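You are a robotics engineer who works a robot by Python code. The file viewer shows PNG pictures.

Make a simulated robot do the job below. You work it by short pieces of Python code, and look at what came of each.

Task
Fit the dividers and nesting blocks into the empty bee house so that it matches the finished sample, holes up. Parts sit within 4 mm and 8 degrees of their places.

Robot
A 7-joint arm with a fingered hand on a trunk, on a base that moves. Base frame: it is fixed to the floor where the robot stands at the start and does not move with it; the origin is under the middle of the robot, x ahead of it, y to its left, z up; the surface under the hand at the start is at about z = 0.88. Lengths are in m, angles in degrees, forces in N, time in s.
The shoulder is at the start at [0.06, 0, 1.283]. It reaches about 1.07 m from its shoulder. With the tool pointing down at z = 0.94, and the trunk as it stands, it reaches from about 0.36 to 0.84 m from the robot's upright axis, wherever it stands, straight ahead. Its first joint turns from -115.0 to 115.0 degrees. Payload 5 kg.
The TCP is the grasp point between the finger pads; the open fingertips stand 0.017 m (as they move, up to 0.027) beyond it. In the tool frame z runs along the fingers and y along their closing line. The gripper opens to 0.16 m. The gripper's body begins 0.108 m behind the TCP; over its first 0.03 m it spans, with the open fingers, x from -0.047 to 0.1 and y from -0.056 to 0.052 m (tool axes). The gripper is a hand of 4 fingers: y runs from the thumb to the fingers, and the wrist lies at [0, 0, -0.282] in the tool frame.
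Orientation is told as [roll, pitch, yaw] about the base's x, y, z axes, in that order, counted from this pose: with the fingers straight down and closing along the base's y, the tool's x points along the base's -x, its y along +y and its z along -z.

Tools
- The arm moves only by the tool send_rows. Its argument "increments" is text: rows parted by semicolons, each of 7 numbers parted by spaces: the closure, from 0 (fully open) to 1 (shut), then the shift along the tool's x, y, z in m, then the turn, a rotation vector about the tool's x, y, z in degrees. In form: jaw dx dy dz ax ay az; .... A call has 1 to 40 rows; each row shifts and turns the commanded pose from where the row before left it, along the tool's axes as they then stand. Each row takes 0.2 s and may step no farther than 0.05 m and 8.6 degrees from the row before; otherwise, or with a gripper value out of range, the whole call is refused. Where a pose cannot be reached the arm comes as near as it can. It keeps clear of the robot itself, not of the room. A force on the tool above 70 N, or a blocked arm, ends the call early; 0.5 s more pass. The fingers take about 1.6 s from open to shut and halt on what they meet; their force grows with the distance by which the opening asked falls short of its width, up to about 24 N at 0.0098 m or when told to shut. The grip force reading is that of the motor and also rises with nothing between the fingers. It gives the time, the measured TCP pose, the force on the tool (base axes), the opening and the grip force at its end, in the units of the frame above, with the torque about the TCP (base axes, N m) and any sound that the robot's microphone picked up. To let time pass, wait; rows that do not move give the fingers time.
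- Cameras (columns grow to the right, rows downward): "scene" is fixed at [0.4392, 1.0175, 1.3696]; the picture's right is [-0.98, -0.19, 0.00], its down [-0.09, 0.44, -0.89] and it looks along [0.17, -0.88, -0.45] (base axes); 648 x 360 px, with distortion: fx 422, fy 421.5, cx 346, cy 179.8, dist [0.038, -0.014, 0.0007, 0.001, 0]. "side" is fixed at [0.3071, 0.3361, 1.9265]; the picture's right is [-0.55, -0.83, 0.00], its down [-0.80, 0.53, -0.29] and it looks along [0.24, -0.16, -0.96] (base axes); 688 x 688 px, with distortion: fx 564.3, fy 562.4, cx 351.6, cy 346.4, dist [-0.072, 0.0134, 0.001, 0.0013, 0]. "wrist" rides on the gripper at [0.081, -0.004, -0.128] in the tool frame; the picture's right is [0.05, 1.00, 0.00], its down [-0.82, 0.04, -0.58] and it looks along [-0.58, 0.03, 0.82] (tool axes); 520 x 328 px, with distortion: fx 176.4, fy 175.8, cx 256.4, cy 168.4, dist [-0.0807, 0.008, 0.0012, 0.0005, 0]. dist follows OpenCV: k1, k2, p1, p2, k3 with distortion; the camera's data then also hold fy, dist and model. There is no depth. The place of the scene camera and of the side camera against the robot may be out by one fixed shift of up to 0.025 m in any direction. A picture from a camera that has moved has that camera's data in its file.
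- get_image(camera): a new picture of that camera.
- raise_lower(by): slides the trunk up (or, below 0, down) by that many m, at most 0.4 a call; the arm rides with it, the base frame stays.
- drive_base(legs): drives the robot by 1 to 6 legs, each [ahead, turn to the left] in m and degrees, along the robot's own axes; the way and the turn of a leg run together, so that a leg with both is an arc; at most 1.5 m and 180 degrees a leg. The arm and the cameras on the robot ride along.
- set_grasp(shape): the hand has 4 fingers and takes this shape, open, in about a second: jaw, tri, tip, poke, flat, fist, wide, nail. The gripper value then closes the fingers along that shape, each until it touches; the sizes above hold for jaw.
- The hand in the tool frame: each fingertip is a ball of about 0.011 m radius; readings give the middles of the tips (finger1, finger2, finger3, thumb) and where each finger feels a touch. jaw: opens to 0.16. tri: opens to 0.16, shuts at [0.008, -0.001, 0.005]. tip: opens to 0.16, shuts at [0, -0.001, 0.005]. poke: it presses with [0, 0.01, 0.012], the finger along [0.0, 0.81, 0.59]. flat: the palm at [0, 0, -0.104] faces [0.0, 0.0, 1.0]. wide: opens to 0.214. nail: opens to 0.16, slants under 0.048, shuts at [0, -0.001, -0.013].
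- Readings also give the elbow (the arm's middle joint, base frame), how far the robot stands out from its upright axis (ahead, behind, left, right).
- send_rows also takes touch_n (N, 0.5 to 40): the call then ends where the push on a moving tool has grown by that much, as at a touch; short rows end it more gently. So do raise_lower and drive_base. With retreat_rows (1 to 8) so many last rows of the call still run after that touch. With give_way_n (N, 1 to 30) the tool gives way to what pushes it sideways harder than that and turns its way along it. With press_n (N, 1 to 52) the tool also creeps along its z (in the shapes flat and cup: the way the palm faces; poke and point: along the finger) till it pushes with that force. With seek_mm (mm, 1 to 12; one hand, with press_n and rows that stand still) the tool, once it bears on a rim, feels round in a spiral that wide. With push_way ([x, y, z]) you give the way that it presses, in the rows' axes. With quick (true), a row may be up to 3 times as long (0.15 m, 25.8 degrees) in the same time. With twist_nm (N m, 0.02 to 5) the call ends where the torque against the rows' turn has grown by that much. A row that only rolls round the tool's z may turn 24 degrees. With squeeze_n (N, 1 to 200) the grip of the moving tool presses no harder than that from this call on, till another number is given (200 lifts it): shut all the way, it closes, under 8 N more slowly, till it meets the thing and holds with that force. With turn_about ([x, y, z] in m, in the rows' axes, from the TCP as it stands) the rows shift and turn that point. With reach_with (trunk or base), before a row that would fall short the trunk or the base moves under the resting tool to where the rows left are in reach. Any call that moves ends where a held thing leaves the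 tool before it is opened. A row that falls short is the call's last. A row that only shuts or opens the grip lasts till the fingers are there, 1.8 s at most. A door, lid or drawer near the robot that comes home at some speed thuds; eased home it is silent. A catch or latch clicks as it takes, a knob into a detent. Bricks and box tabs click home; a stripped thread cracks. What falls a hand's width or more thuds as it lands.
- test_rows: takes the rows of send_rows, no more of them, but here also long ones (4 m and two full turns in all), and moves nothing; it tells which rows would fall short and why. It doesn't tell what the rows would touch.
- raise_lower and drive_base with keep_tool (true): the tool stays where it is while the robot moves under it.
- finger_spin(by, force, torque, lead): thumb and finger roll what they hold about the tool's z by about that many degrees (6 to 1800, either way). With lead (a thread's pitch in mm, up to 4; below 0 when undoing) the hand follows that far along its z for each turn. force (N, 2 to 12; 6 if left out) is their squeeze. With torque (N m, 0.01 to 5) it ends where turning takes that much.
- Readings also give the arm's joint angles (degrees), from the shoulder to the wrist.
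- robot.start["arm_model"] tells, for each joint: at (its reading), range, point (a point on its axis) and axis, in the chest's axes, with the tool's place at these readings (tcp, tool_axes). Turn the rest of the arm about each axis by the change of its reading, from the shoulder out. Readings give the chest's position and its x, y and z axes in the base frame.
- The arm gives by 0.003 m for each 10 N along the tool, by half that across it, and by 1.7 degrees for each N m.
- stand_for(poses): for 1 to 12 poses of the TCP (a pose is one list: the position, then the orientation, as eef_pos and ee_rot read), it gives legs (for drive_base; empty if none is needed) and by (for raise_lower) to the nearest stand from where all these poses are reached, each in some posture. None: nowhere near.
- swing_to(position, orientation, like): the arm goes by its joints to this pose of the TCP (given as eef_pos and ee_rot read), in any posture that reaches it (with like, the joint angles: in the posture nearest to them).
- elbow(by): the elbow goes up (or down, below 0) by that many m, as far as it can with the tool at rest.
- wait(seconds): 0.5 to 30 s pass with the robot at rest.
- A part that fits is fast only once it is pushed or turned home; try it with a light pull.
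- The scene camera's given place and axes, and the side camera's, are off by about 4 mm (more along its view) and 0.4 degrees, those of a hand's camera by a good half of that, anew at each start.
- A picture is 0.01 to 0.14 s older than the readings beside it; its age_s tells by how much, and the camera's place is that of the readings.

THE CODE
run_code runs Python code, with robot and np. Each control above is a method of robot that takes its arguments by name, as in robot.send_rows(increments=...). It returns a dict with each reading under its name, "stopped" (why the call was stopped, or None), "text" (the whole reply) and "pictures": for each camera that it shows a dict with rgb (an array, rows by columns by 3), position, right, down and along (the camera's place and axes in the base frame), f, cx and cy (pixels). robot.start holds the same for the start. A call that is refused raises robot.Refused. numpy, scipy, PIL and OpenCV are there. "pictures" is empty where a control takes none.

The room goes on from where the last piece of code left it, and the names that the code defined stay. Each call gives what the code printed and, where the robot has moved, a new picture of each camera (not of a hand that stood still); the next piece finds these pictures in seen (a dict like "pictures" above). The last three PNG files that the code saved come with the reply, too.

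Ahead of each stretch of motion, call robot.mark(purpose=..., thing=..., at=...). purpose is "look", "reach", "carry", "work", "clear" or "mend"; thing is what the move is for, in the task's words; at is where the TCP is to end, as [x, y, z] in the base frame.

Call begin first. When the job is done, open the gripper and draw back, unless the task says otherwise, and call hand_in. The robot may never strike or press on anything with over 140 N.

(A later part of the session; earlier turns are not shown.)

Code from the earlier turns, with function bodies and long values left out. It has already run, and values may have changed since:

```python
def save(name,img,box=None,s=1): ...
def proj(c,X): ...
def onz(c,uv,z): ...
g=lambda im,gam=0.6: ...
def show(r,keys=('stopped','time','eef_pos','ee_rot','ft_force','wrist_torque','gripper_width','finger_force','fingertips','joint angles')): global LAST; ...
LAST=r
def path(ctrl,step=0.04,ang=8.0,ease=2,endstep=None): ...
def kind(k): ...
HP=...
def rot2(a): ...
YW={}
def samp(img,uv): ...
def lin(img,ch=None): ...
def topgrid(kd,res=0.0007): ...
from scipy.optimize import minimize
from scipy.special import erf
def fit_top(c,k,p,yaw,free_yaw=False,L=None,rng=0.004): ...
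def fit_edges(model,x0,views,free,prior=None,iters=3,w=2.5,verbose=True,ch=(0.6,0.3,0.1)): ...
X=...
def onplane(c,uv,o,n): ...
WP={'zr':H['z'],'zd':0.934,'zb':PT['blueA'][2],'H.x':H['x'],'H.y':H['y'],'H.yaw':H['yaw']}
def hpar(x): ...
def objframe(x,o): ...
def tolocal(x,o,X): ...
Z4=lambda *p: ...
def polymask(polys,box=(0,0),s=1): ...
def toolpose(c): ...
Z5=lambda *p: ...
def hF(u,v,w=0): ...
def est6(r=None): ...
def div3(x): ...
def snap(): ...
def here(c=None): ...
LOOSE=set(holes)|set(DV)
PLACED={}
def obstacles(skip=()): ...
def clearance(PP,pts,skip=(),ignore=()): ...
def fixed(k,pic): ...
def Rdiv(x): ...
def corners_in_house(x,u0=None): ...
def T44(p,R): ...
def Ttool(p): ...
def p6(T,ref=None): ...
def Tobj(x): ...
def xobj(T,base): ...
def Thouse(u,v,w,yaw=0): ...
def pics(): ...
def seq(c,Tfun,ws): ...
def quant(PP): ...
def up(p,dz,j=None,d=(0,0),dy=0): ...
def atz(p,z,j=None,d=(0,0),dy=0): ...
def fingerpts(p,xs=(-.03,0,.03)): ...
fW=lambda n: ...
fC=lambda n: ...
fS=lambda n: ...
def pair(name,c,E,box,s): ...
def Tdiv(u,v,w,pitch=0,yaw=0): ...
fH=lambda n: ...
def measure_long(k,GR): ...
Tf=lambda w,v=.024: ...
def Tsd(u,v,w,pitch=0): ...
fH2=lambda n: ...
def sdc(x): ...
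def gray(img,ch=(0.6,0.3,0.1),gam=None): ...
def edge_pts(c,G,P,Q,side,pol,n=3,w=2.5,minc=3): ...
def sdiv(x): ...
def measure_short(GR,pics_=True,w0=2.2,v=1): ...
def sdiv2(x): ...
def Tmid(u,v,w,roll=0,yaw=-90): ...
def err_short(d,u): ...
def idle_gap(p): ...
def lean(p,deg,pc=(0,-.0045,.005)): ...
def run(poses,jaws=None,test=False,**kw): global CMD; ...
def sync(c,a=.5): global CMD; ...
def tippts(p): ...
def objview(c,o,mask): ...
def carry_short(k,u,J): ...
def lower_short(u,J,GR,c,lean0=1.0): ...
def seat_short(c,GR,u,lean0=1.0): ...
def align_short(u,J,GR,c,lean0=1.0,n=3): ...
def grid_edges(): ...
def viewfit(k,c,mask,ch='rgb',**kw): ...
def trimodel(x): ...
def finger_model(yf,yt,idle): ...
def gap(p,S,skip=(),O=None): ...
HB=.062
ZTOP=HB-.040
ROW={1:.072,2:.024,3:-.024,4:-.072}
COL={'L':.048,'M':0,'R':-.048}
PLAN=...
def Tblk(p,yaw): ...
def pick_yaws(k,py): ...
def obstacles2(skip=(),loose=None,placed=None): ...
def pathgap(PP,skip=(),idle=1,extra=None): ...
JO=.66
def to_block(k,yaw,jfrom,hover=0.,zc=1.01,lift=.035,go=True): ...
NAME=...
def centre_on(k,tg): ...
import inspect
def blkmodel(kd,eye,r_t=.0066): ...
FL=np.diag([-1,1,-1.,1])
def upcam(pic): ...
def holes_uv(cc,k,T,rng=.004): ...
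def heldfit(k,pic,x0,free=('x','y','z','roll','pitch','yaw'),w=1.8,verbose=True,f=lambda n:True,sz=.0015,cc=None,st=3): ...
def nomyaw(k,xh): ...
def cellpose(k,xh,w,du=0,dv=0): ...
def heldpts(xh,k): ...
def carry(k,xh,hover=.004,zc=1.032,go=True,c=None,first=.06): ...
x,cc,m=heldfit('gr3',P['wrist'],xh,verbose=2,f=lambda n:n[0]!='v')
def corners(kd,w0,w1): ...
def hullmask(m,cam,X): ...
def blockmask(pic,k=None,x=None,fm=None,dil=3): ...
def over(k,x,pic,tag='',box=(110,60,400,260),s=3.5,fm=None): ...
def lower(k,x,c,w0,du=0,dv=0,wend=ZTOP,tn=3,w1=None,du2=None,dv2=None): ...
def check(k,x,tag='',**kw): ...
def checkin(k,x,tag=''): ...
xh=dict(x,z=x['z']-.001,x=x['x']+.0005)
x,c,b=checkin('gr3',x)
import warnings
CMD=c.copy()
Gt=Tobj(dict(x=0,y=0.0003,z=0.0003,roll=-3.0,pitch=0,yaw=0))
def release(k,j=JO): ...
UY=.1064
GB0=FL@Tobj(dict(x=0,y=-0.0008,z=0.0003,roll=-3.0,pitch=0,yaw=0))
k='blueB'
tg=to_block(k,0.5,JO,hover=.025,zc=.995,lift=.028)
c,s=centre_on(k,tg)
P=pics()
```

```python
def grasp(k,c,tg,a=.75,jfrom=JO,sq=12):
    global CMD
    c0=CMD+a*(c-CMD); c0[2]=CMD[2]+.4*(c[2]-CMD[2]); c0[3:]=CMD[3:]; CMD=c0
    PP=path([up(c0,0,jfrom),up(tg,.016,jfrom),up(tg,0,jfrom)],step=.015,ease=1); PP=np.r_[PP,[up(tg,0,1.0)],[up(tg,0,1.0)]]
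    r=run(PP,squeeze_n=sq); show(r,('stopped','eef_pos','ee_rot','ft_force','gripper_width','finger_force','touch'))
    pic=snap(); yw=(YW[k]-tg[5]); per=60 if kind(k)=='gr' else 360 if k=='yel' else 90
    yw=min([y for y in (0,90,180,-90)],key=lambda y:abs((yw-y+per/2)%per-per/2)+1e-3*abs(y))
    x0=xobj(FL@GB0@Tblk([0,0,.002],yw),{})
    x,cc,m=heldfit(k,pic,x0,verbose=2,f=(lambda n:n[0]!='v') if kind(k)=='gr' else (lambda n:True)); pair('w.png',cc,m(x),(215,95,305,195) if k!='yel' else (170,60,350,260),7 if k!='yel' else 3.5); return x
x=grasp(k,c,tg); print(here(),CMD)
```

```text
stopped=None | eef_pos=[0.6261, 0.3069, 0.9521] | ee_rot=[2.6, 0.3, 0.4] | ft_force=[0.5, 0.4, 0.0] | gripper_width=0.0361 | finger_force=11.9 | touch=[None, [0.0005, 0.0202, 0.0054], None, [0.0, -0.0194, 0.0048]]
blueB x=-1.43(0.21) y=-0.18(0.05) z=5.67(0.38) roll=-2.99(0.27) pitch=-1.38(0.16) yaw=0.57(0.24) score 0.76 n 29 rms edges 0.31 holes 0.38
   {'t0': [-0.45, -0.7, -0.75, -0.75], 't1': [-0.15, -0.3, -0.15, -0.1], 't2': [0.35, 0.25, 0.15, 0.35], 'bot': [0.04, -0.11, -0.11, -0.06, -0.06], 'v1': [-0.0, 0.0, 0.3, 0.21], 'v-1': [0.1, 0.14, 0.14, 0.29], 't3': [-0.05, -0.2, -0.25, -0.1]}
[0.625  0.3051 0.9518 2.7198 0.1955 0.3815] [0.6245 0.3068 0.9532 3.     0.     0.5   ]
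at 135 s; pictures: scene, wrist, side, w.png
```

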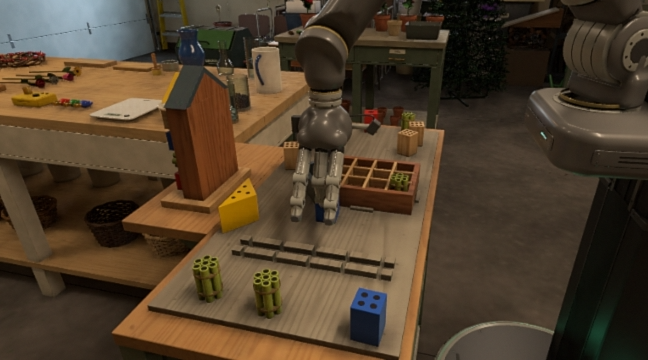

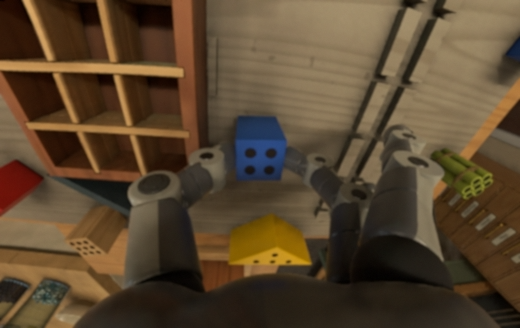

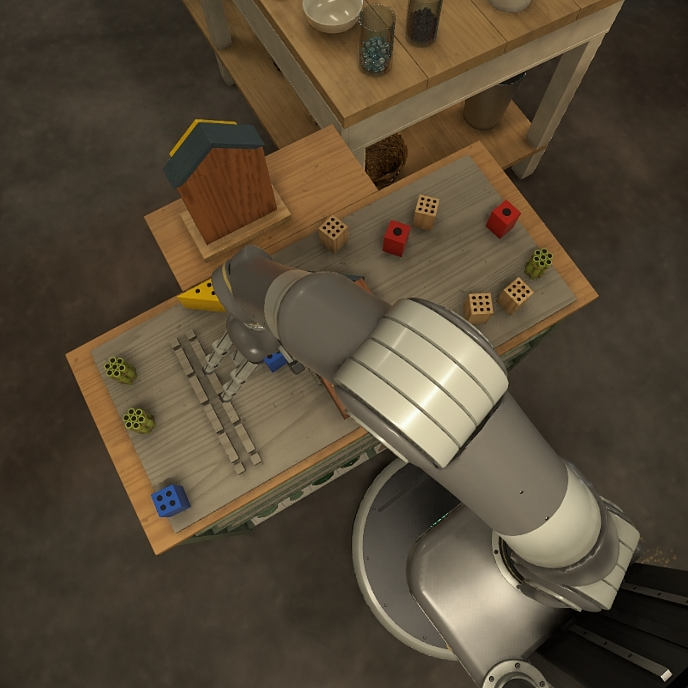

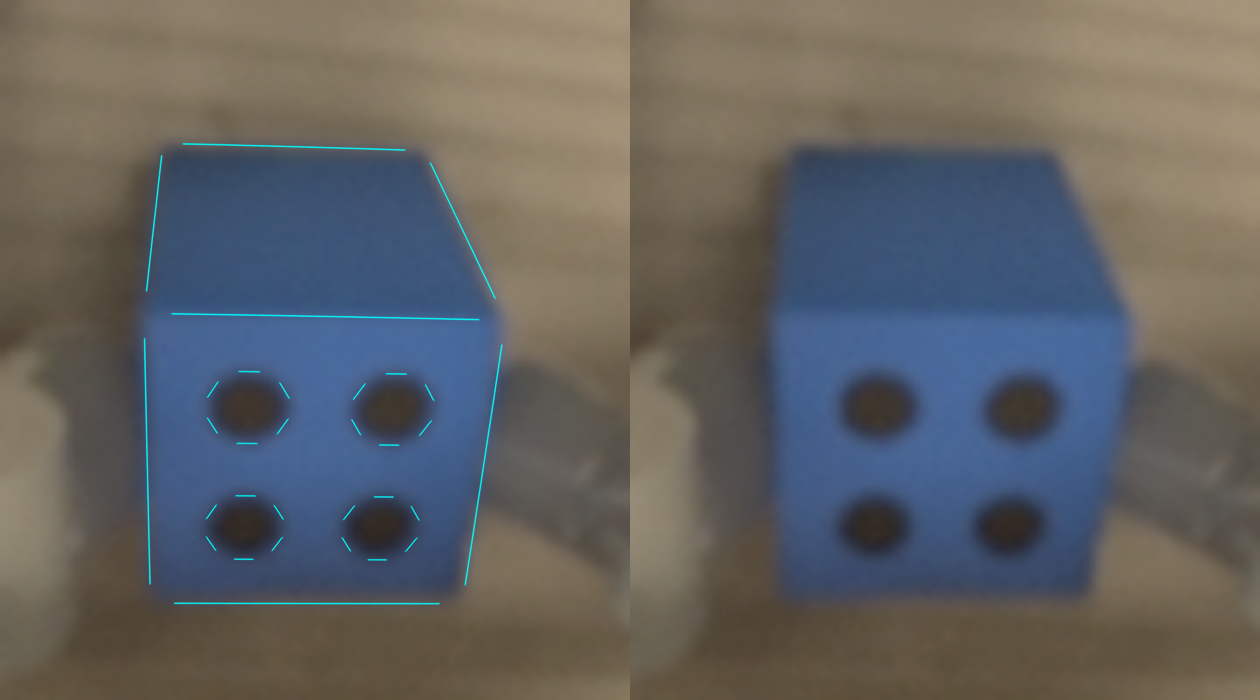

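```python
P0=P; P=pics()
a=P0['scene']['rgb'].astype(float); b_=P['scene']['rgb'].astype(float)
for nm,im in(('before',a),('after',b_)):
    d=(im[...,2]-im[...,0])[213:229,318:333].mean(1); dd=np.diff(d); i=np.argmin(dd); ww=np.clip(-dd[i-2:i+3],0,None); print(nm,213.5+(np.arange(i-2,i+3)@ww)/ww.sum())
sc=fixed('C',P['scene']); print('px per mm',(proj(sc,[[.6245,.326,.892]])-proj(sc,[[.6245,.326,.891]])))
# the standing block, seen with the house
mO2=polymask([[(300,820),(295,470),(340,435),(440,425),(445,385),(530,350),(570,360),(570,410),(520,480),(460,510),(505,690),(505,820)],[(720,380),(750,365),(850,390),(900,460),(990,450),(1020,340),(1080,330),(1160,430),(1120,560),(1130,820),(820,820),(840,530),(790,460)],[(0,820),(180,820),(300,718),(500,690),(800,690),(1300,700),(1300,820)]],(0,0),2.5)
LOOSE.add('blueB'); cam0=viewfit('pre',P0['wrist'],blockmask(P0['wrist'],fm=mO2))
p=objframe(WP,'blueB')[0]; xw=dict(x=p[0],y=p[1],z=p[2],roll=0,pitch=0,yaw=YW['blueB'])
for ch in('rgb',):
    m=blkmodel('blue',cam0['position']); x1=fit_edges(m,dict(xw,h=.02,H=HB),[(cam0,lambda n:n[0]!='h')],['x','y','z','yaw','roll','pitch'],verbose=2,ch=ch)
    x1=fit_edges(m,dict(xw,h=.02,H=HB),[(cam0,lambda n:n[0]!='h')],['x','y','h','yaw','H'],verbose=2,ch=ch)
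U,T2,s=holes_uv(cam0,'blueB',Tobj(x1)); X=np.array([onz(cam0,u,x1['z']) for u in U]).reshape(-1,3); print(((X-Tobj(x1)[:3,3])@Tobj(x1)[:3,:3]*1000).round(2))
cc=upcam(P['wrist']); m=blkmodel('blue',cc['position']); x2=fit_edges(m,x,[(cc,lambda n:n[0]!='h')],['x','y','z','yaw','roll','pitch'],verbose=2,ch='rgb')
U,T2,s=holes_uv(cc,'blueB',Tobj(x2)); X=np.array([onplane(cc,u,Tobj(x2)[:3,3],Tobj(x2)[:3,2]) for u in U]).reshape(-1,3); print(((X-Tobj(x2)[:3,3])@Tobj(x2)[:3,:3]*1000).round(2))
```

```text
before 222.16507177033492
after 222.6235632183908
px per mm [[-0.0126 -0.4147]]
pre dt [-2.1  1.3 -0.9] dr [ 0.01 -0.03 -0.14] n 50 rms 0.35
Traceback (most recent call last):
  File "code78", line 11, in <module>
    m=blkmodel('blue',cam0['position']); x1=fit_edges(m,dict(xw,h=.02,H=HB),[(cam0,lambda n:n[0]!='h')],['x','y','z','yaw','roll','pitch'],verbose=2,ch=ch)
                                            ~~~~~~~~~^^^^^^^^^^^^^^^^^^^^^^^^^^^^^^^^^^^^^^^^^^^^^^^^^^^^^^^^^^^^^^^^^^^^^^^^^^^^^^^^^^^^^^^^^^^^^^^^^^^^^^
  File "code14", line 33, in fit_edges
    s=least_squares(res,[x[k] for k in free],loss='soft_l1',x_scale='jac'); x.update(zip(free,s.x))
  File "code14", line 30, in res
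    P,Q=np.array(E[nm][0]),np.array(E[nm][1]); r.append((proj(views[vi][0],P+(Q-P)*t)[0]-uv)@nr/0.2)
                 ~^^^^
KeyError: 'bot'
at 135 s; pictures: none, as the robot has not moved
```

```python
src=inspect.getsource(blkmodel).replace("if n@e[:2]>.04:","if i==int(np.argmax([(rot2(90*q)@[1,0])@e[:2] for q in range(4)])):"); exec(src)
m=blkmodel('blue',cam0['position']); x1=fit_edges(m,dict(xw,h=.02,H=HB),[(cam0,lambda n:n[0]!='h')],['x','y','z','yaw','roll','pitch'],verbose=2,ch='rgb')
x1=fit_edges(m,dict(xw,h=.02,H=HB),[(cam0,lambda n:n[0]!='h')],['x','y','h','yaw','H'],verbose=2,ch='rgb')
U,T2,s=holes_uv(cam0,'blueB',Tobj(x1)); X=np.array([onz(cam0,u,x1['z']) for u in U]).reshape(-1,3); print(((X-Tobj(x1)[:3,3])@Tobj(x1)[:3,:3]*1000).round(2))
cc=upcam(P['wrist']); m=blkmodel('blue',cc['position']); x2=fit_edges(m,x,[(cc,lambda n:n[0]!='h')],['x','y','z','yaw','roll','pitch'],verbose=2,ch='rgb')
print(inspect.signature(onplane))
U,T2,s=holes_uv(cc,'blueB',Tobj(x2)); X=np.array([onplane(cc,u,Tobj(x2)[:3,3],Tobj(x2)[:3,2]) for u in U]).reshape(-1,3); print(((X-Tobj(x2)[:3,3])@Tobj(x2)[:3,:3]*1000).round(2))
print(toolpose(cam0))
```

```text
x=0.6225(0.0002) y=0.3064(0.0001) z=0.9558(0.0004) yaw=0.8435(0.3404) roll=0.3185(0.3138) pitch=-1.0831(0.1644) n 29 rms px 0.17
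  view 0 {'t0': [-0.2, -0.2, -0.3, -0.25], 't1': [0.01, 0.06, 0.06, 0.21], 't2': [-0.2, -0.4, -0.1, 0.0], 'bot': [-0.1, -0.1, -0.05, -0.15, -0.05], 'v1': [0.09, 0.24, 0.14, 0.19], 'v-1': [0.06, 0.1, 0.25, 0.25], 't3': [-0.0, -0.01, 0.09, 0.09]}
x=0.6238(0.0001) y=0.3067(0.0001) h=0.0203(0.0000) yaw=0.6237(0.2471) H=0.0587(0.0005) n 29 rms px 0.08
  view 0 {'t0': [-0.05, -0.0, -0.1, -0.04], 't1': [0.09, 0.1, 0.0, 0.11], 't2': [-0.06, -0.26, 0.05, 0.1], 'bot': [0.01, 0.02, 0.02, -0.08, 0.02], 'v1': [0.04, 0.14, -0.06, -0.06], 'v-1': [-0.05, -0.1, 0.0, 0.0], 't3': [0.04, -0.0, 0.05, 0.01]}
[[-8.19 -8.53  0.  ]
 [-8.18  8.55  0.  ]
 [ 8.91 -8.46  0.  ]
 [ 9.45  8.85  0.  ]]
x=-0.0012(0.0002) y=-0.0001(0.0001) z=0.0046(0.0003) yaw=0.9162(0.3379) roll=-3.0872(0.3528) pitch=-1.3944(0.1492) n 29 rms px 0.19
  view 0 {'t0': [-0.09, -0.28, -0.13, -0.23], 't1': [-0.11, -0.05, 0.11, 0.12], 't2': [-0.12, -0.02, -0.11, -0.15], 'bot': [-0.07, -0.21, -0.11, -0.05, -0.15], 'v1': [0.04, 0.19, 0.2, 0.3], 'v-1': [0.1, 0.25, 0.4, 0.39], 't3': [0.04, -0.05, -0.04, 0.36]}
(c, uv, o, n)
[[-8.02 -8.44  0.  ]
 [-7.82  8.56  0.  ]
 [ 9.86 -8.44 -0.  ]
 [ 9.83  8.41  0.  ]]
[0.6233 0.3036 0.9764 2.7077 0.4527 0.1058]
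at 135 s; pictures: none, as the robot has not moved
```

```python
def boxedges(x,eyes):
    """edges of an upright-ish square block, named per camera by what that camera can see"""
    T=Tobj(x); R=T[:3,:3]; F=lambda a,b,w=0: T[:3,3]+R@np.array([a,b,w]); h=x.get('h',.02); H=x.get('H',HB); E={}
    for vi,vis in enumerate(eyes):
        for i in range(4):
            n=rot2(90*i)@[1,0]; t=rot2(90*i)@[0,1]
            E[f'{vi}t{i}']=(F(*(n*h-t*.016)),F(*(n*h+t*.016)),-R@np.r_[n,0],0,3)
            if vis[i]:
                E[f'{vi}b{i}']=(F(*(n*h-t*.016),-H),F(*(n*h+t*.016),-H),-R@np.r_[n,0],0,3)
                for sg in(1,-1):
                    if not vis[(i+sg)%4]: E[f'{vi}v{i}{sg}']=(F(*(n*h+sg*t*h),-.006),F(*(n*h+sg*t*h),-H+.006),-sg*R@np.r_[t,0],0,4)
    return E
def visible(x,cam,mn=.12):
    T=Tobj(x); e=T[:3,:3].T@(cam['position']-T[:3,3]); return [((rot2(90*i)@[1,0])@e[:2]-.02)/np.linalg.norm(e)>mn for i in range(4)]
S_,C_=fixed('S',P0['side']),fixed('C',P0['scene'])
for kk in('blueA','red1','red2'):
    p=objframe(WP,kk)[0]; xw=dict(x=p[0],y=p[1],z=p[2],roll=0,pitch=0,yaw=YW[kk],h=.02,H=HB); ey=[visible(xw,S_),visible(xw,C_)]
    y=fit_edges(lambda x:boxedges(x,ey),xw,[(S_,lambda n:n[0]=='0'),(C_,lambda n:n[0]=='1')],['x','y','z','yaw','h','H'],verbose=1,ch='rgb',w=1.5); print(kk,p)
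    if kk=='blueA': uv=proj(C_,[p])[0].astype(int); pair('c.png',C_,{n:e for n,e in boxedges(y,ey).items() if n[0]=='1'},(uv[0]-28,uv[1]-18,uv[0]+28,uv[1]+48),10)
print({q:round(float(v),4) for q,v in WP.items() if '.' not in q and '_' not in q})
```

```text
x=0.4970(0.0001) y=0.5929(0.0001) z=0.9531(0.0002) yaw=-7.2216(0.3029) h=0.0203(0.0001) H=0.0591(0.0003) n 50 rms px 0.20
blueA [0.4971 0.5929 0.9535]
x=0.6949(0.0003) y=-0.0204(0.0003) z=0.9503(0.0006) yaw=36.8172(0.5620) h=0.0207(0.0001) H=0.0589(0.0008) n 43 rms px 0.55
red1 [ 0.6939 -0.0189  0.9535]
x=0.6119(0.0002) y=-0.2228(0.0004) z=0.9523(0.0007) yaw=8.3710(0.5415) h=0.0202(0.0001) H=0.0595(0.0006) n 42 rms px 0.29
red2 [ 0.6116 -0.2223  0.9535]
{'zr': 0.939, 'zd': 0.9312, 'zb': 0.9535, 'sh0': 0.0001, 'sh1': 0.0088, 'sh2': -0.0051, 'St0': -0.0017, 'St1': -0.0006, 'St2': 0.0028, 'Sr0': 0.001, 'Sr1': 0.0013, 'Sr2': -0.0011, 'Ct0': 0.0017, 'Ct1': 0.0012, 'Ct2': -0.0033, 'Cr0': 0.0053, 'Cr1': -0.0021, 'Cr2': 0.0026, 'Mt0': -0.004, 'Mt1': -0.0002, 'Mt2': -0.0005, 'Mr0': 0.002, 'Mr1': 0.0048, 'Mr2': -0.0013}
at 135 s; pictures: c.png
```

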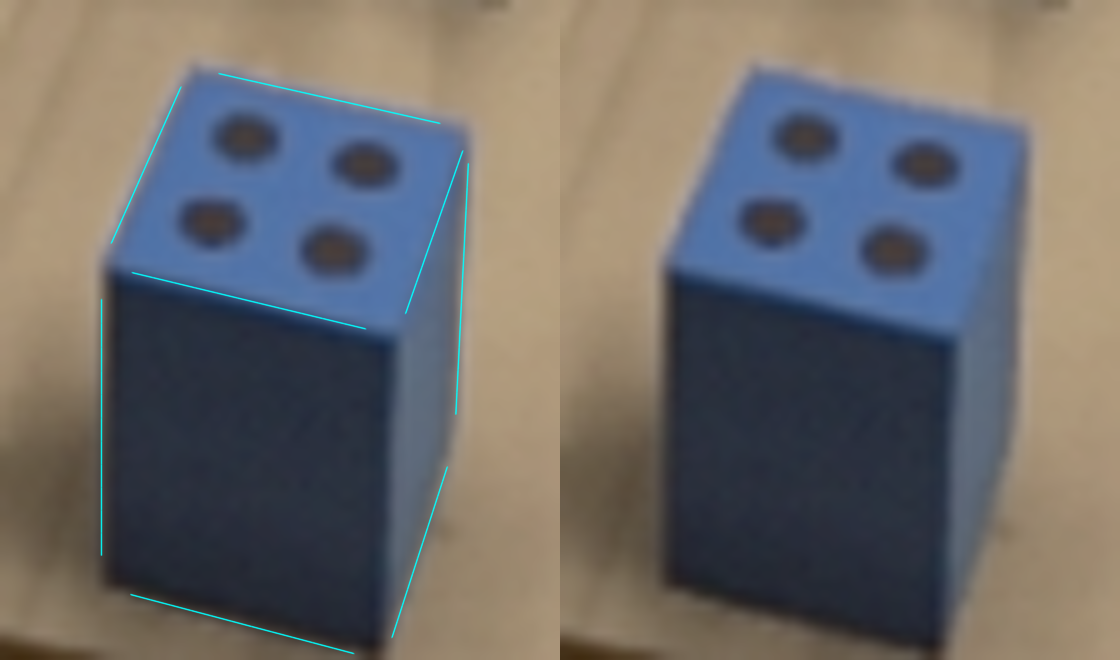

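```python
C_=fixed('C',P['scene'])
def seenz(k,cam,p,yaw,fy=True):
    """height of a placed top, given that it lies over its cell, from one oblique camera"""
    q,yw,s=fit_top(cam,k,np.array(p),yaw,free_yaw=fy,rng=.008); d=q-cam['position']; d/=np.linalg.norm(d); t=-((q-p)[:2]@d[:2])/(d[:2]@d[:2]); X=q+d*t
    return (tolocal(WP,'H',X)*1000).round(1),round(yw-yaw,1),round(s,2)
print(seenz('gr3',C_,PLACED['gr3'],WP['H.yaw']+90))
for kk in('gr1','gr2','tan3','tan4'):
    p=objframe(WP,kk)[0]; print(kk,seenz(kk,C_,p,YW[kk]),(tolocal(WP,'H',p)*1000).round(1))
# house rim in the scene picture
E=grid_edges(); G=gray(C_['rgb'],'rgb'); 
for nm,(A,B,sd,pol,n) in E.items():
    if nm in('outL','outR','outN','inL0','inL1','inR0','inR1','inR2','inN1','inN0','sd011','sd01-1','sd111','sd11-1'):
        print(nm,[round(float((proj(C_,A+(B-A)*t)[0]-uv)@nr),2) for t,uv,nr,gq in edge_pts(C_,G,A,B,sd,pol,n,1.5)])
E2={**E,'bl':(hF(-.1,.081,-.045),hF(.05,.081,-.045))}
uv=proj(C_,[PLACED['gr3']])[0].astype(int); pair('c.png',C_,E2,(uv[0]-45,uv[1]-25,uv[0]+25,uv[1]+45),9)
```

```text
(array([-71. ,  48.1,  22.9]), np.float64(-0.2), np.float64(0.78))
gr1 (array([177. , 394.9,  14.5]), np.float64(-0.2), np.float64(0.93)) [177.  394.9  14.4]
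gr2 (array([ 73.3, 402.8,  14.5]), np.float64(0.1), np.float64(0.94)) [ 73.3 402.8  14.4]
tan3 (array([ -53.9, -241.9,   14.5]), np.float64(0.1), np.float64(0.67)) [ -54.  -241.9   14.4]
tan4 (array([ -68.4, -317.4,   14.7]), np.float64(-0.6), np.float64(0.57)) [ -68.6 -317.4   14.4]
inL0 [0.55, 0.65]
inL1 [0.65, 0.65]
outL [-0.4, -0.15, -0.1, -0.1, -0.2, -0.3, -0.25, -0.6]
inR0 [-0.25, -0.25]
inR1 [-0.3, -0.2]
inR2 [0.0, 0.1]
outR [0.9, 0.9, 0.75, 0.55, 0.35, 0.4, 0.55, 0.45, 0.55]
inN0 [0.5, 0.5]
inN1 [0.4, 0.5]
outN [0.6, -0.6, -0.5, -0.45, -0.35, -0.1]
sd011 [0.7]
sd01-1 [-0.85]
sd111 [0.55]
sd11-1 [-0.35]
at 135 s; pictures: c.png
```

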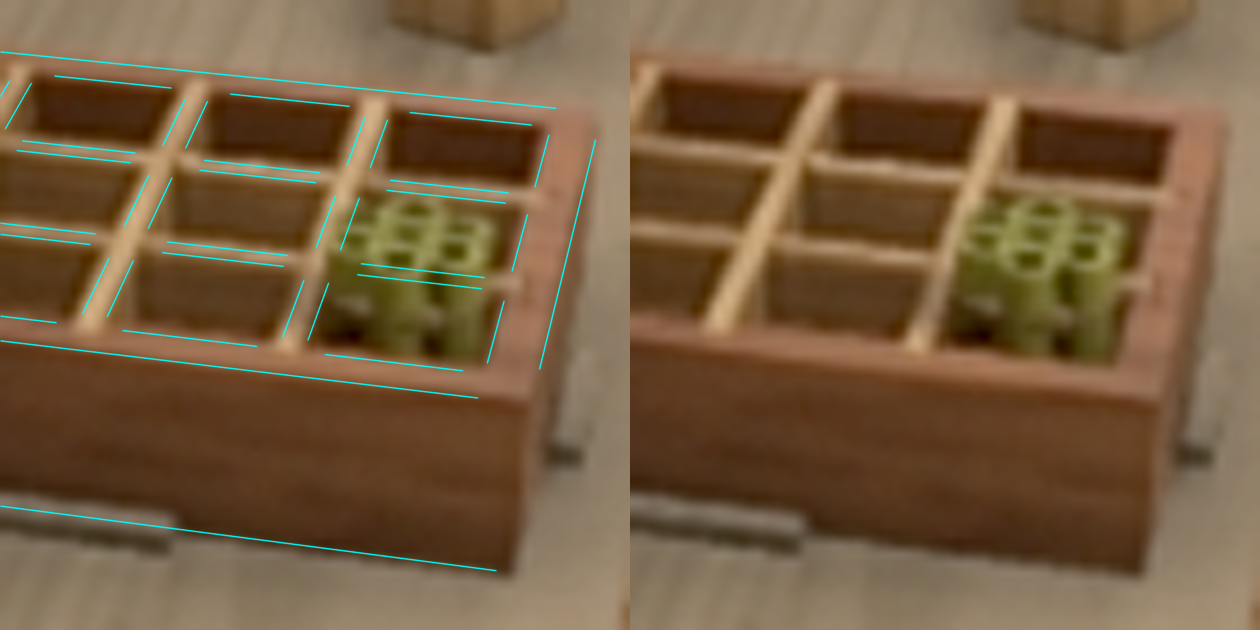

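```python
HB=.059
HP['gr']=(HP['gr'][0]*13.5/13.2,.0043); HP['blue']=(HP['blue'][0]*8.5/8.3,.0047); HP['tan']=(HP['tan'][0]*1.015,.0028)
def blkmodel(kd,eye,r_t=.00675):
    """edges of a block whose top centre and axes are given by x; eye: the camera's place in the same frame"""
    def model(x):
        T=Tobj(x); R=T[:3,:3]; F=lambda a,b,w=0: T[:3,3]+R@np.array([a,b,w]); e=R.T@(eye-T[:3,3]); E={}
        H=x.get('H',HB); P_,rad=HP[kd]
        for i,p in enumerate(P_):
            for j in range(4):
                a=2*np.pi*j/4; n=np.array([np.cos(a),np.sin(a)]); t=np.array([-n[1],n[0]])*rad*.25
                E[f'h{i}_{j}']=(F(*(p+n*rad-t)),F(*(p+n*rad+t)),R@np.r_[n,0],1,1)
        if kd=='gr':
            r=r_t; o=np.argsort(np.linalg.norm(P_-e[:2],axis=1)); side=np.linalg.norm(P_[o[2]]-e[:2])-np.linalg.norm(P_[o[1]]-e[:2])<.004
            for i in o[:3 if side else 2]:
                p=P_[i]; d=e[:2]-p; a0=np.arctan2(d[1],d[0]); sg=np.sign(np.cross(e[:2],p))
                for j,da in enumerate((-45,-15,15,45) if not side or i==o[0] else (sg*10,sg*35,sg*60)):
                    a=a0+np.radians(da); n=np.array([np.cos(a),np.sin(a)]); t=np.array([-n[1],n[0]])*r*.15
                    E[f'b{i}_{j}']=(F(*(p+n*r-t),-H),F(*(p+n*r+t),-H),-R@np.r_[n,0],0,1)
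        else:
            h=x.get('h',.02025); near=int(np.argmax([(rot2(90*q)@[1,0])@e[:2] for q in range(4)]))
            for i in range(4):
                n=rot2(90*i)@[1,0]; t=rot2(90*i)@[0,1]
                E[f't{i}']=(F(*(n*h-t*.017)),F(*(n*h+t*.017)),-R@np.r_[n,0],0,4)
                if i==near:
                    E['bot']=(F(*(n*h-t*.017),-H),F(*(n*h+t*.017),-H),-R@np.r_[n,0],0,5)
                    for sg in(1,-1): E[f'v{sg}']=(F(*(n*h+sg*t*h),-.006),F(*(n*h+sg*t*h),-H+.006),-sg*R@np.r_[t,0],0,4)
        return E
    return model
def holes_uv(cc,k,T,rng=.004):
    """image centres of the holes of a top face near pose T"""
    kd=kind(k); P_,rad=HP[kd]; L=lin(cc['rgb']); G,d=topgrid(kd); R=T[:3,:3]
    bl=np.linalg.norm(T[:3,3]-cc['position'])/cc['f']; Tm=erf(d/bl/1.41); Tm=Tm-Tm.mean(); Tm/=np.linalg.norm(Tm); A=np.c_[np.ones(len(G)),G]; Pi=np.linalg.pinv(A)
    W=lambda Q,x: np.c_[Q@rot2(x[2]).T+x[:2]/1000,np.zeros(len(Q))]@R.T+T[:3,3]
    def cost(x):
        v=samp(L,proj(cc,W(G,x))); v=v/np.maximum(A@(Pi@v),.2*v.mean()); v=v-v.mean(); return -(v@Tm)/(np.linalg.norm(v)+1e-9)
    gs=[np.array([i,j,0.]) for i in np.arange(-rng*1000,rng*1000+.1,1.5) for j in np.arange(-rng*1000,rng*1000+.1,1.5)]
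    x=min(gs,key=cost); s=minimize(lambda x:cost(x)+(1e-2*x[2]**2 if kd=='red' else 0),x,method='Nelder-Mead',options=dict(xatol=.01,fatol=1e-6,initial_simplex=np.r_[[x],x+np.eye(3)])); x=s.x
    v=samp(L,proj(cc,W(G,x))); br=(d>.0008) if kd=='gr' else d>.002; B=lambda Q: np.c_[np.ones(len(Q)),Q*50,(Q*50)**2]; co=np.linalg.lstsq(B(G[br]),np.log(v[br].clip(1e-4)),rcond=None)[0]
    ro={'gr':.0056,'tan':.0056,'blue':.0078,'red':.012,'yel':.007}[kd]
    u=np.arange(-ro,ro+1e-9,ro/14); Q=np.array(np.meshgrid(u,u)).reshape(2,-1).T; Q=Q[np.linalg.norm(Q,axis=1)<=ro]; Q-=Q.mean(0); out=[]
    for p in P_:
        o=p.copy()
        for it in range(12):
            v=samp(L,proj(cc,W(Q+o,x)))/np.exp(B(Q+o)@co); lo,hi=np.percentile(v,[3,85]); w=np.clip((hi-v)/(hi-lo),0.3,.85)-.3; o=o+(w@Q)/w.sum()
        out.append(proj(cc,W(o[None],x))[0])
    return np.array(out),T@Tblk([x[0]/1000,x[1]/1000,0],x[2]),-s.fun
x,cc,m=heldfit(k,P['wrist'],dict(x,z=.003),verbose=2)
y=fit_edges(m,x,[(cc,lambda n:n[0]!='h')],['x','y','z','yaw','roll','pitch'],verbose=1,ch='rgb')
U,T2,s=holes_uv(cc,'blueB',Tobj(y)); X=np.array([onplane(cc,u,Tobj(y)[:3,3],Tobj(y)[:3,2]) for u in U]).reshape(-1,3); print(((X-Tobj(y)[:3,3])@Tobj(y)[:3,:3]*1000).round(2))
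```

```text
blueB x=-0.15(0.18) y=-0.05(0.05) z=3.35(0.27) roll=-3.32(0.22) pitch=-0.16(0.16) yaw=0.56(0.26) score 0.96 n 29 rms edges 0.15 holes 0.09
   {'t0': [0.0, -0.25, -0.1, -0.2], 't1': [0.04, -0.0, -0.0, -0.05], 't2': [0.35, 0.4, 0.3, 0.25], 'bot': [0.1, -0.05, -0.0, 0.05, -0.1], 'v1': [-0.0, 0.05, 0.05, 0.01], 'v-1': [0.05, 0.05, 0.09, 0.04], 't3': [-0.0, -0.1, -0.1, 0.25]}
x=-0.0004(0.0001) y=-0.0001(0.0001) z=0.0033(0.0002) yaw=0.6954(0.2732) roll=-3.2829(0.2085) pitch=-0.4064(0.1332) n 29 rms px 0.07
[[-8.26 -8.47  0.  ]
 [-8.14  8.52 -0.  ]
 [ 8.85 -8.49  0.  ]
 [ 8.84  8.43  0.  ]]
at 135 s; pictures: none, as the robot has not moved
```

```python
src=inspect.getsource(heldfit).replace("np.zeros(len(HP[kd][0]))]","np.full(len(HP[kd][0]),0 if kd=='gr' else .0005)]").replace("/.1).ravel()","/.15).ravel()").replace(".1*np.sqrt",".15*np.sqrt").replace("@nr/.25","@nr/.2").replace(".25*np.sqrt",".2*np.sqrt").replace("float(q)*.25","float(q)*.2")
import linecache
def define(src,name=[0]):
    name[0]+=1; fn=f'<def{name[0]}>'; linecache.cache[fn]=(len(src),None,src.splitlines(True),fn); exec(compile(src,fn,'exec'),globals())
define(src)
x,cc,m=heldfit(k,P['wrist'],x)
PP=carry(k,x,hover=.004,zc=1.022,first=.055)
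x,c,b=check(k,x); print(c,CMD)
P=pics(); save('c.png',P['scene']['rgb'],(320,110,440,230),7)
```

```text
blueB x=-0.34(0.14) y=-0.07(0.06) z=3.26(0.23) roll=-3.27(0.19) pitch=-0.39(0.12) yaw=0.65(0.24) score 0.96 n 29 rms edges 0.08 holes 0.11
blueB rows 10 fingers (np.float64(17.1), 'house', 0.0) with block (np.float64(25.4), 'roof', 0.3) target [ 0.5342  0.2257  0.9988  3.2651  0.4306 -3.9818]
stopped=None | eef_pos=[0.5387, 0.2262, 1.0001] | ee_rot=[2.9, 0.6, -4.3] | gripper_width=0.0361 | finger_force=12.4 | joint angles=[-21.7, 18.9, -17.2, 126.6, 3.5, 42.0, -100.2]
blueB x=-0.26(0.16) y=-0.05(0.05) z=3.14(0.27) roll=-3.20(0.23) pitch=-0.50(0.13) yaw=0.57(0.25) score 0.95 n 28 rms edges 0.12 holes 0.10
blueB dt [-1.   1.3 -1. ] dr [ 0.04 -0.02 -0.16] n 49 rms 0.25
 foot (u,v,w) [2.5 2.2 3.8] top [ 2.7  2.5 62.8] yaw -0.58
[ 0.5369  0.228   0.9987  2.9264  0.6731 -4.472 ] [ 0.5342  0.2257  0.9988  3.2651  0.4306 -3.9818]
at 137 s; pictures: scene, wrist, side, ov.png, c.png
```

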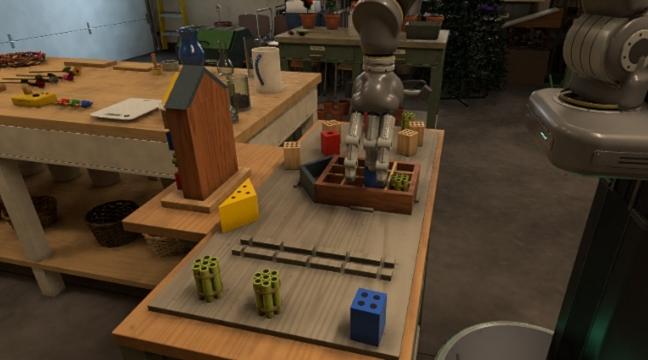

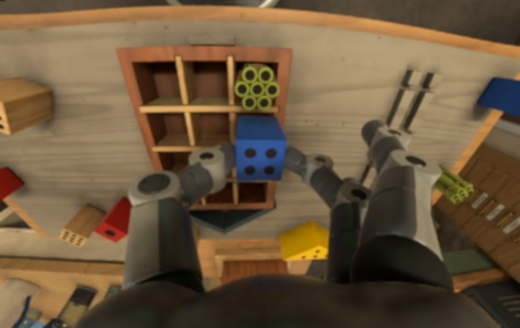

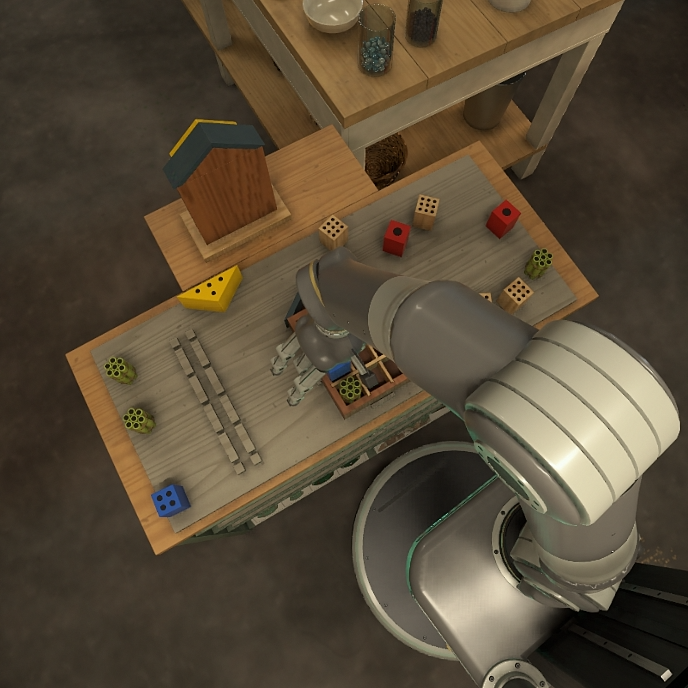

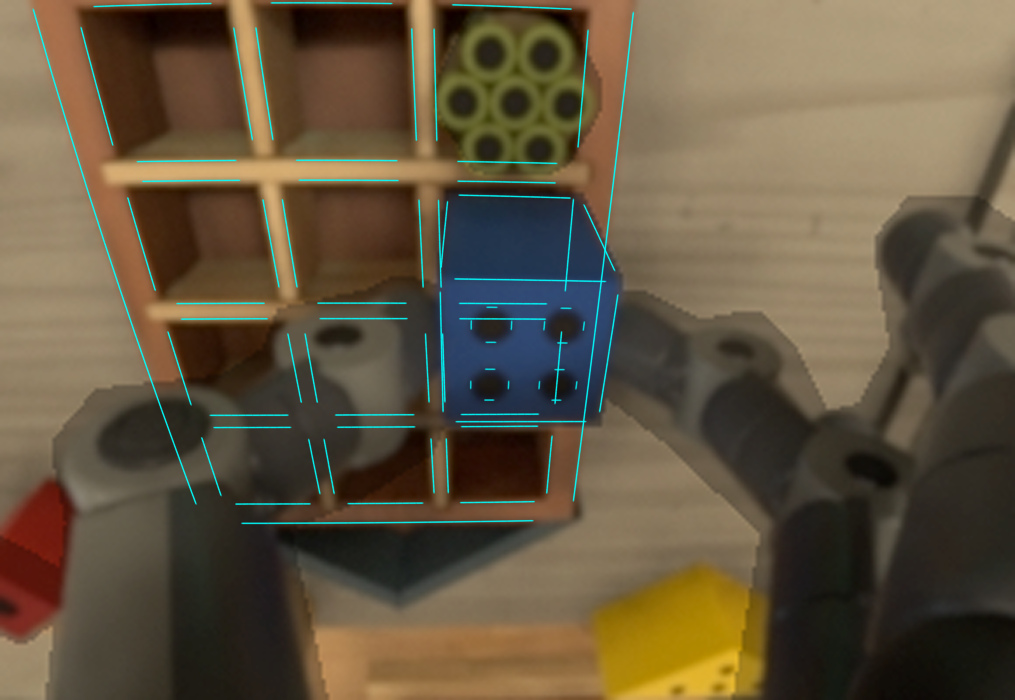

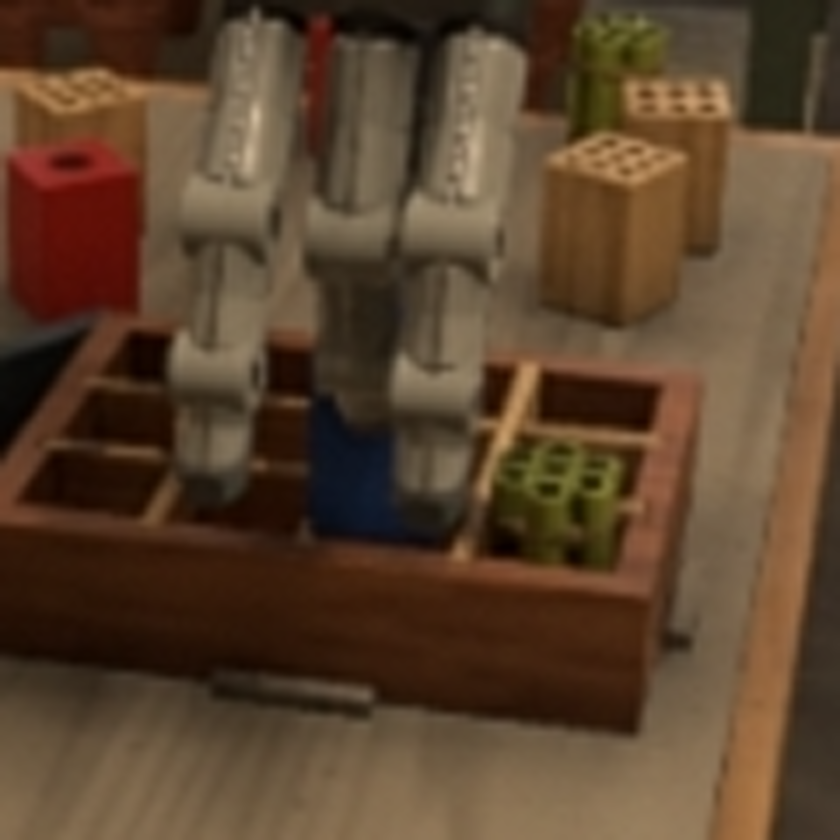

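```python
def nudge(k,x,c,w=.0025,du=0,dv=0,gain=1.):
    """centre the foot over the cell; the tilt is left as it is unless it is off by over half a degree"""
    global CMD
    t=cellpose(k,x,HB+w,du,dv); d=t[3:5]-c[3:5]; t[3:5]-=np.clip(d,-.4,.4)
    foot=lambda p:(Ttool(p)@FL@Tobj(x)@[0,0,-HB,1])[:3]
    t[:3]+=foot(cellpose(k,x,HB+w,du,dv))-foot(t); t=c+(t-c)*np.array([gain,gain,1,1,1,1])
    CMD=c.copy(); r=run(np.array([up(c,0,1),up(t,0,1),up(t,0,1),up(t,0,1)])); return r
nudge(k,x,c); x,c,b=check(k,x); print(c,CMD)
```

```text
blueB x=-0.71(0.17) y=-0.06(0.06) z=3.94(0.28) roll=-4.00(0.23) pitch=0.38(0.15) yaw=0.38(0.26) score 0.96 n 28 rms edges 0.18 holes 0.12
blueB dt [-1.8  2.5 -0.1] dr [ 0.01 -0.01 -0.17] n 49 rms 0.29
 foot (u,v,w) [-1.6 -0.8  2.9] top [-0.5  0.4 61.9] yaw 0.15
[ 0.534   0.226   0.997   2.8771  0.6991 -3.5997] [ 0.5343  0.2259  0.9974  2.9264  0.6731 -3.8904]
at 138 s; pictures: scene, wrist, side, ov.png
```

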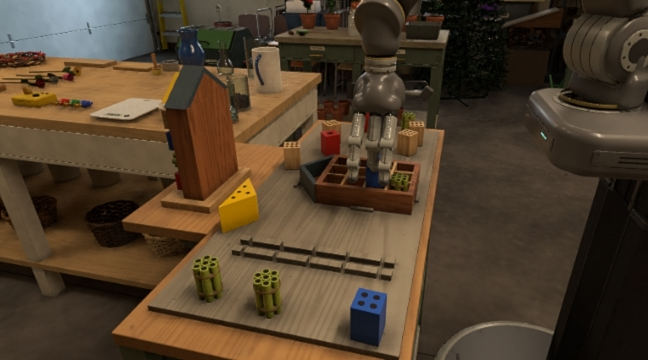

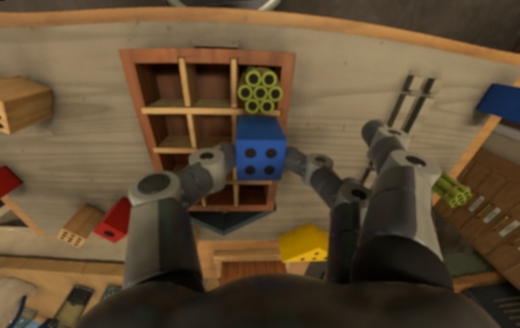

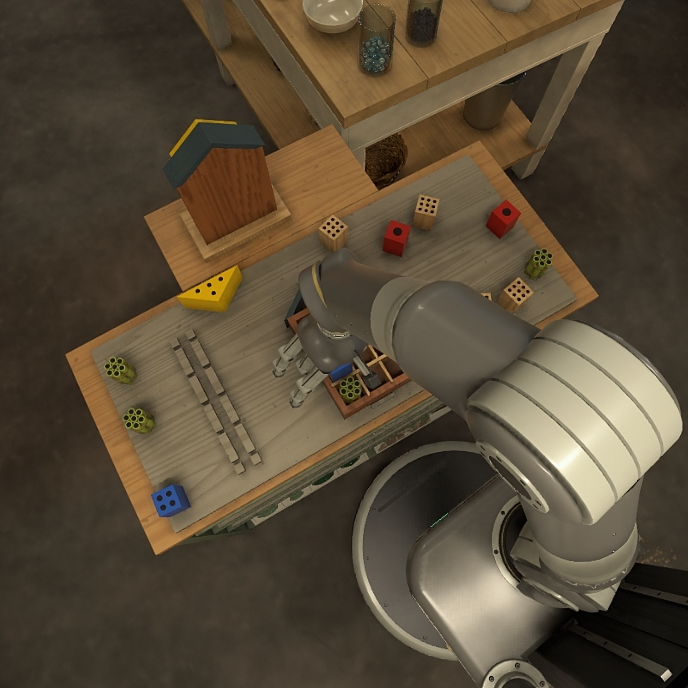

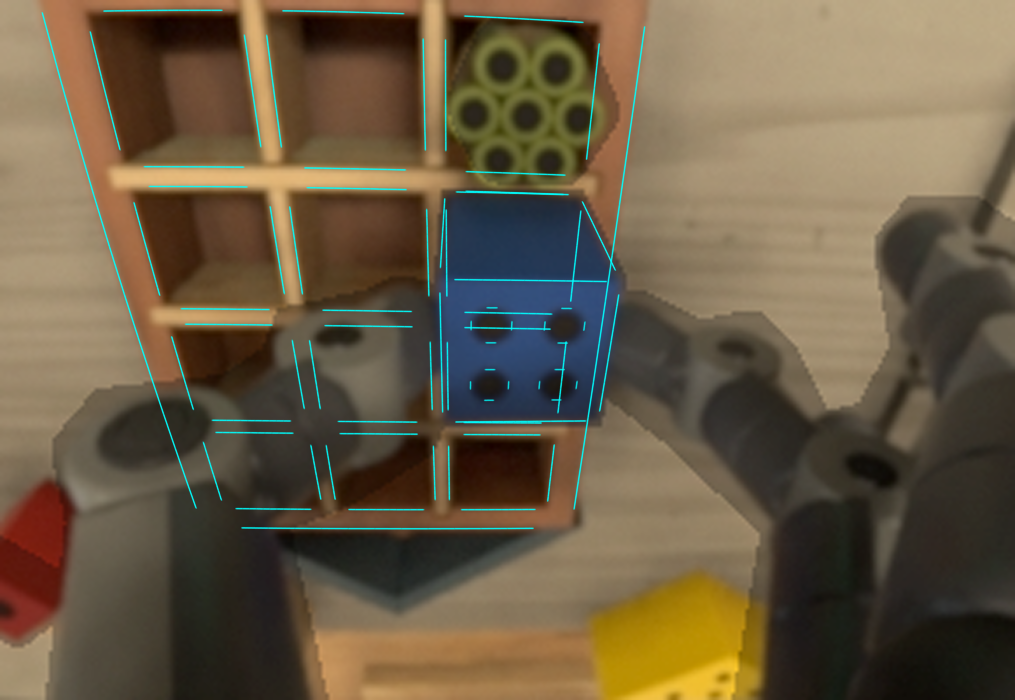

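```python
xh=dict(x=-.0003,y=-.00006,z=.0032,roll=-3.25,pitch=-.45,yaw=.6)
pic=snap(); heldfit(k,pic,xh,free=('x','y','yaw'),f=lambda n:n[0]=='t')
c,b,T=over(k,xh,pic); print(c,CMD)
def edgeres(cam,mask,names=None):
    E=grid_edges(); G=gray(cam['rgb'],'rgb'); out={}
    for nm,(A,B,sd,pol,n) in E.items():
        for i in range(n):
            A_,B_=A+(B-A)*i/n,A+(B-A)*(i+1)/n; uv=np.round(proj(cam,[A_,(A_+B_)/2,B_])).astype(int)
            if uv.min()<0 or uv[:,0].max()>=520 or uv[:,1].max()>=328 or mask[uv[:,1],uv[:,0]].any(): continue
            for t,uv,nr,gq in edge_pts(cam,G,A_,B_,sd,pol,1,1.5):
                X=A_+(B_-A_)*t; sc=(proj(cam,X+sd*.001)[0]-proj(cam,X)[0])@nr; out.setdefault(nm,[]).append(round(float((uv-proj(cam,X)[0])@nr/sc),1))
    return out
mk=blockmask(pic,k,xh); cam=viewfit(k,pic,mk); print(edgeres(cam,mk))
save('w.png',g(pic['rgb'],.7),(215,75,305,195),8)
```

```text
blueB x=-0.21(0.06) y=-0.04(0.05) yaw=0.71(0.25) score 0.96 n 16 rms edges 0.10 holes 0.09
blueB dt [-1.8  2.5 -0.1] dr [ 0.01 -0.02 -0.18] n 49 rms 0.29
 foot (u,v,w) [-0.3  0.   2.2] top [-0.1  0.4 61.2] yaw 0.32
[ 0.534   0.226   0.997   2.8774  0.6956 -3.6107] [ 0.5343  0.2259  0.9974  2.9264  0.6731 -3.8904]
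blueB dt [-1.8  2.5 -0.1] dr [ 0.01 -0.02 -0.18] n 49 rms 0.29
{'ldL01': [1.0], 'ldL0-1': [-0.1], 'inL3': [-0.1, -0.2], 'ldL31': [0.4], 'outL': [-0.1, -0.1, -0.2, -0.2, 0.3], 'inR0': [0.0, 0.0], 'ldR01': [0.4], 'ldR0-1': [0.1], 'inR1': [-0.2, -0.3], 'ldR11': [0.5], 'ldR1-1': [0.2], 'inR2': [-0.4], 'outR': [-0.1, -0.1, -0.0, 0.1, 0.3], 'inF1': [-0.6, -0.5], 'inF2': [-1.0, -1.3], 'outF': [-0.5, -0.8, -0.3, -0.2], 'inN0': [-0.1, -0.1], 'inN1': [-0.0, 0.1], 'outN': [0.0, -0.0, -0.2, -0.1, -0.1, -0.2], 'sd001': [-0.6], 'sd00-1': [0.2], 'sd011': [-0.5], 'sd01-1': [0.1], 'sd101': [-0.6], 'sd10-1': [-0.4], 'sd221': [-0.7]}
at 138 s; pictures: ov.png, w.png
```

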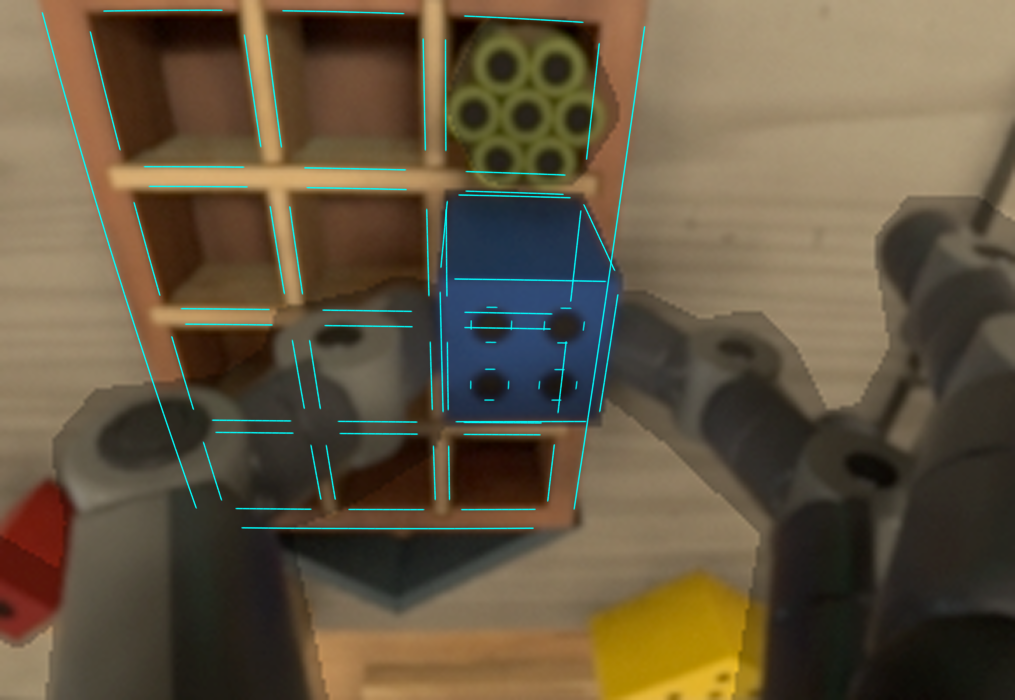

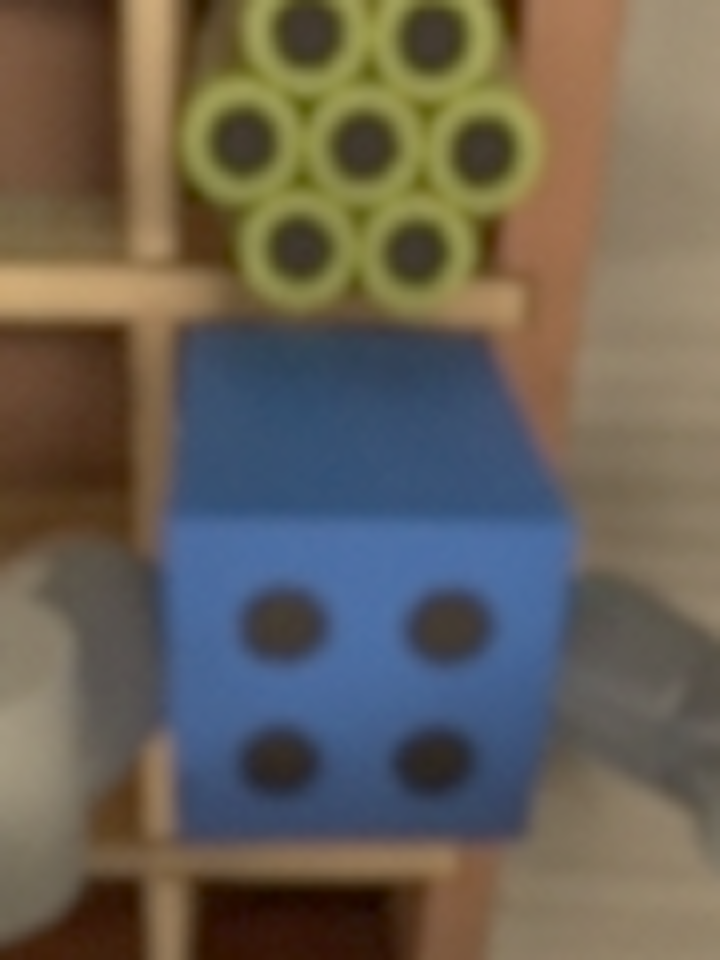

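```python
def sink(c,w0,d0=(0,0),d1=(-.0008,0),depth=HB-ZTOP+.0005,tn=3.5,slow=.005,rot=(0,0,0)):
    """straight down from c (foot w0 over the rim); d0: shift in (u,v) at the rim, d1: at the end"""
    global CMD
    Rh=rot2(WP['H.yaw']); d0,d1=np.array(d0,float),np.array(d1,float); CMD=c.copy()
    ws=list(np.arange(w0-.001,-slow*.5,-.0015))+[-slow] if w0>-slow else []
    PP=[up(c,0,1)]+[up(c,w-w0,1,Rh@d0) for w in ws]; last=ws[-1] if ws else w0; n=max(1,int(np.ceil((last+depth)/.005)))
    for i in range(1,n+1): t=i/n; q=up(c,last-(last+depth)*t-w0,1,Rh@(d0+(d1-d0)*t)); q[3:6]+=np.array(rot)*t; PP.append(q)
    r=run(np.array(PP),touch_n=tn); print(len(PP)-1,'rows'); show(r,('stopped','eef_pos','ee_rot','ft_force','wrist_torque','gripper_width')); return r
def checkin(k,x,tag=''):
    """with the foot hidden in the cell: only the top is fitted"""
    global CMD
    pic=snap(); y,cc,m=heldfit(k,pic,x,free=('x','y','z','yaw'),f=lambda n:n[0]=='t',sz=.0007); c,b,T=over(k,y,pic,tag); return y,c,b
r=sink(c,b[2],d0=(.0004,0),d1=(-.0004,0))
y,c,b=checkin(k,xh)
```

```text
11 rows
stopped=None | eef_pos=[0.5347, 0.2243, 0.9603] | ee_rot=[2.8, 0.6, -3.5] | ft_force=[0.1, -1.2, 0.4] | wrist_torque=[-0.01, -0.02, 0.02] | gripper_width=0.0361
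blueB x=-0.61(0.20) y=-0.09(0.06) z=3.91(0.32) yaw=0.63(0.27) score 0.95 n 16 rms edges 0.16 holes 0.12
blueB dt [-0.6  1.9 -0.3] dr [ 0.01 -0.04 -0.15] n 49 rms 0.34
 foot (u,v,w) [ -1.9   0.  -35.7] top [-1.6  0.4 23.3] yaw 0.25
at 141 s; pictures: scene, wrist, side, ov.png
```

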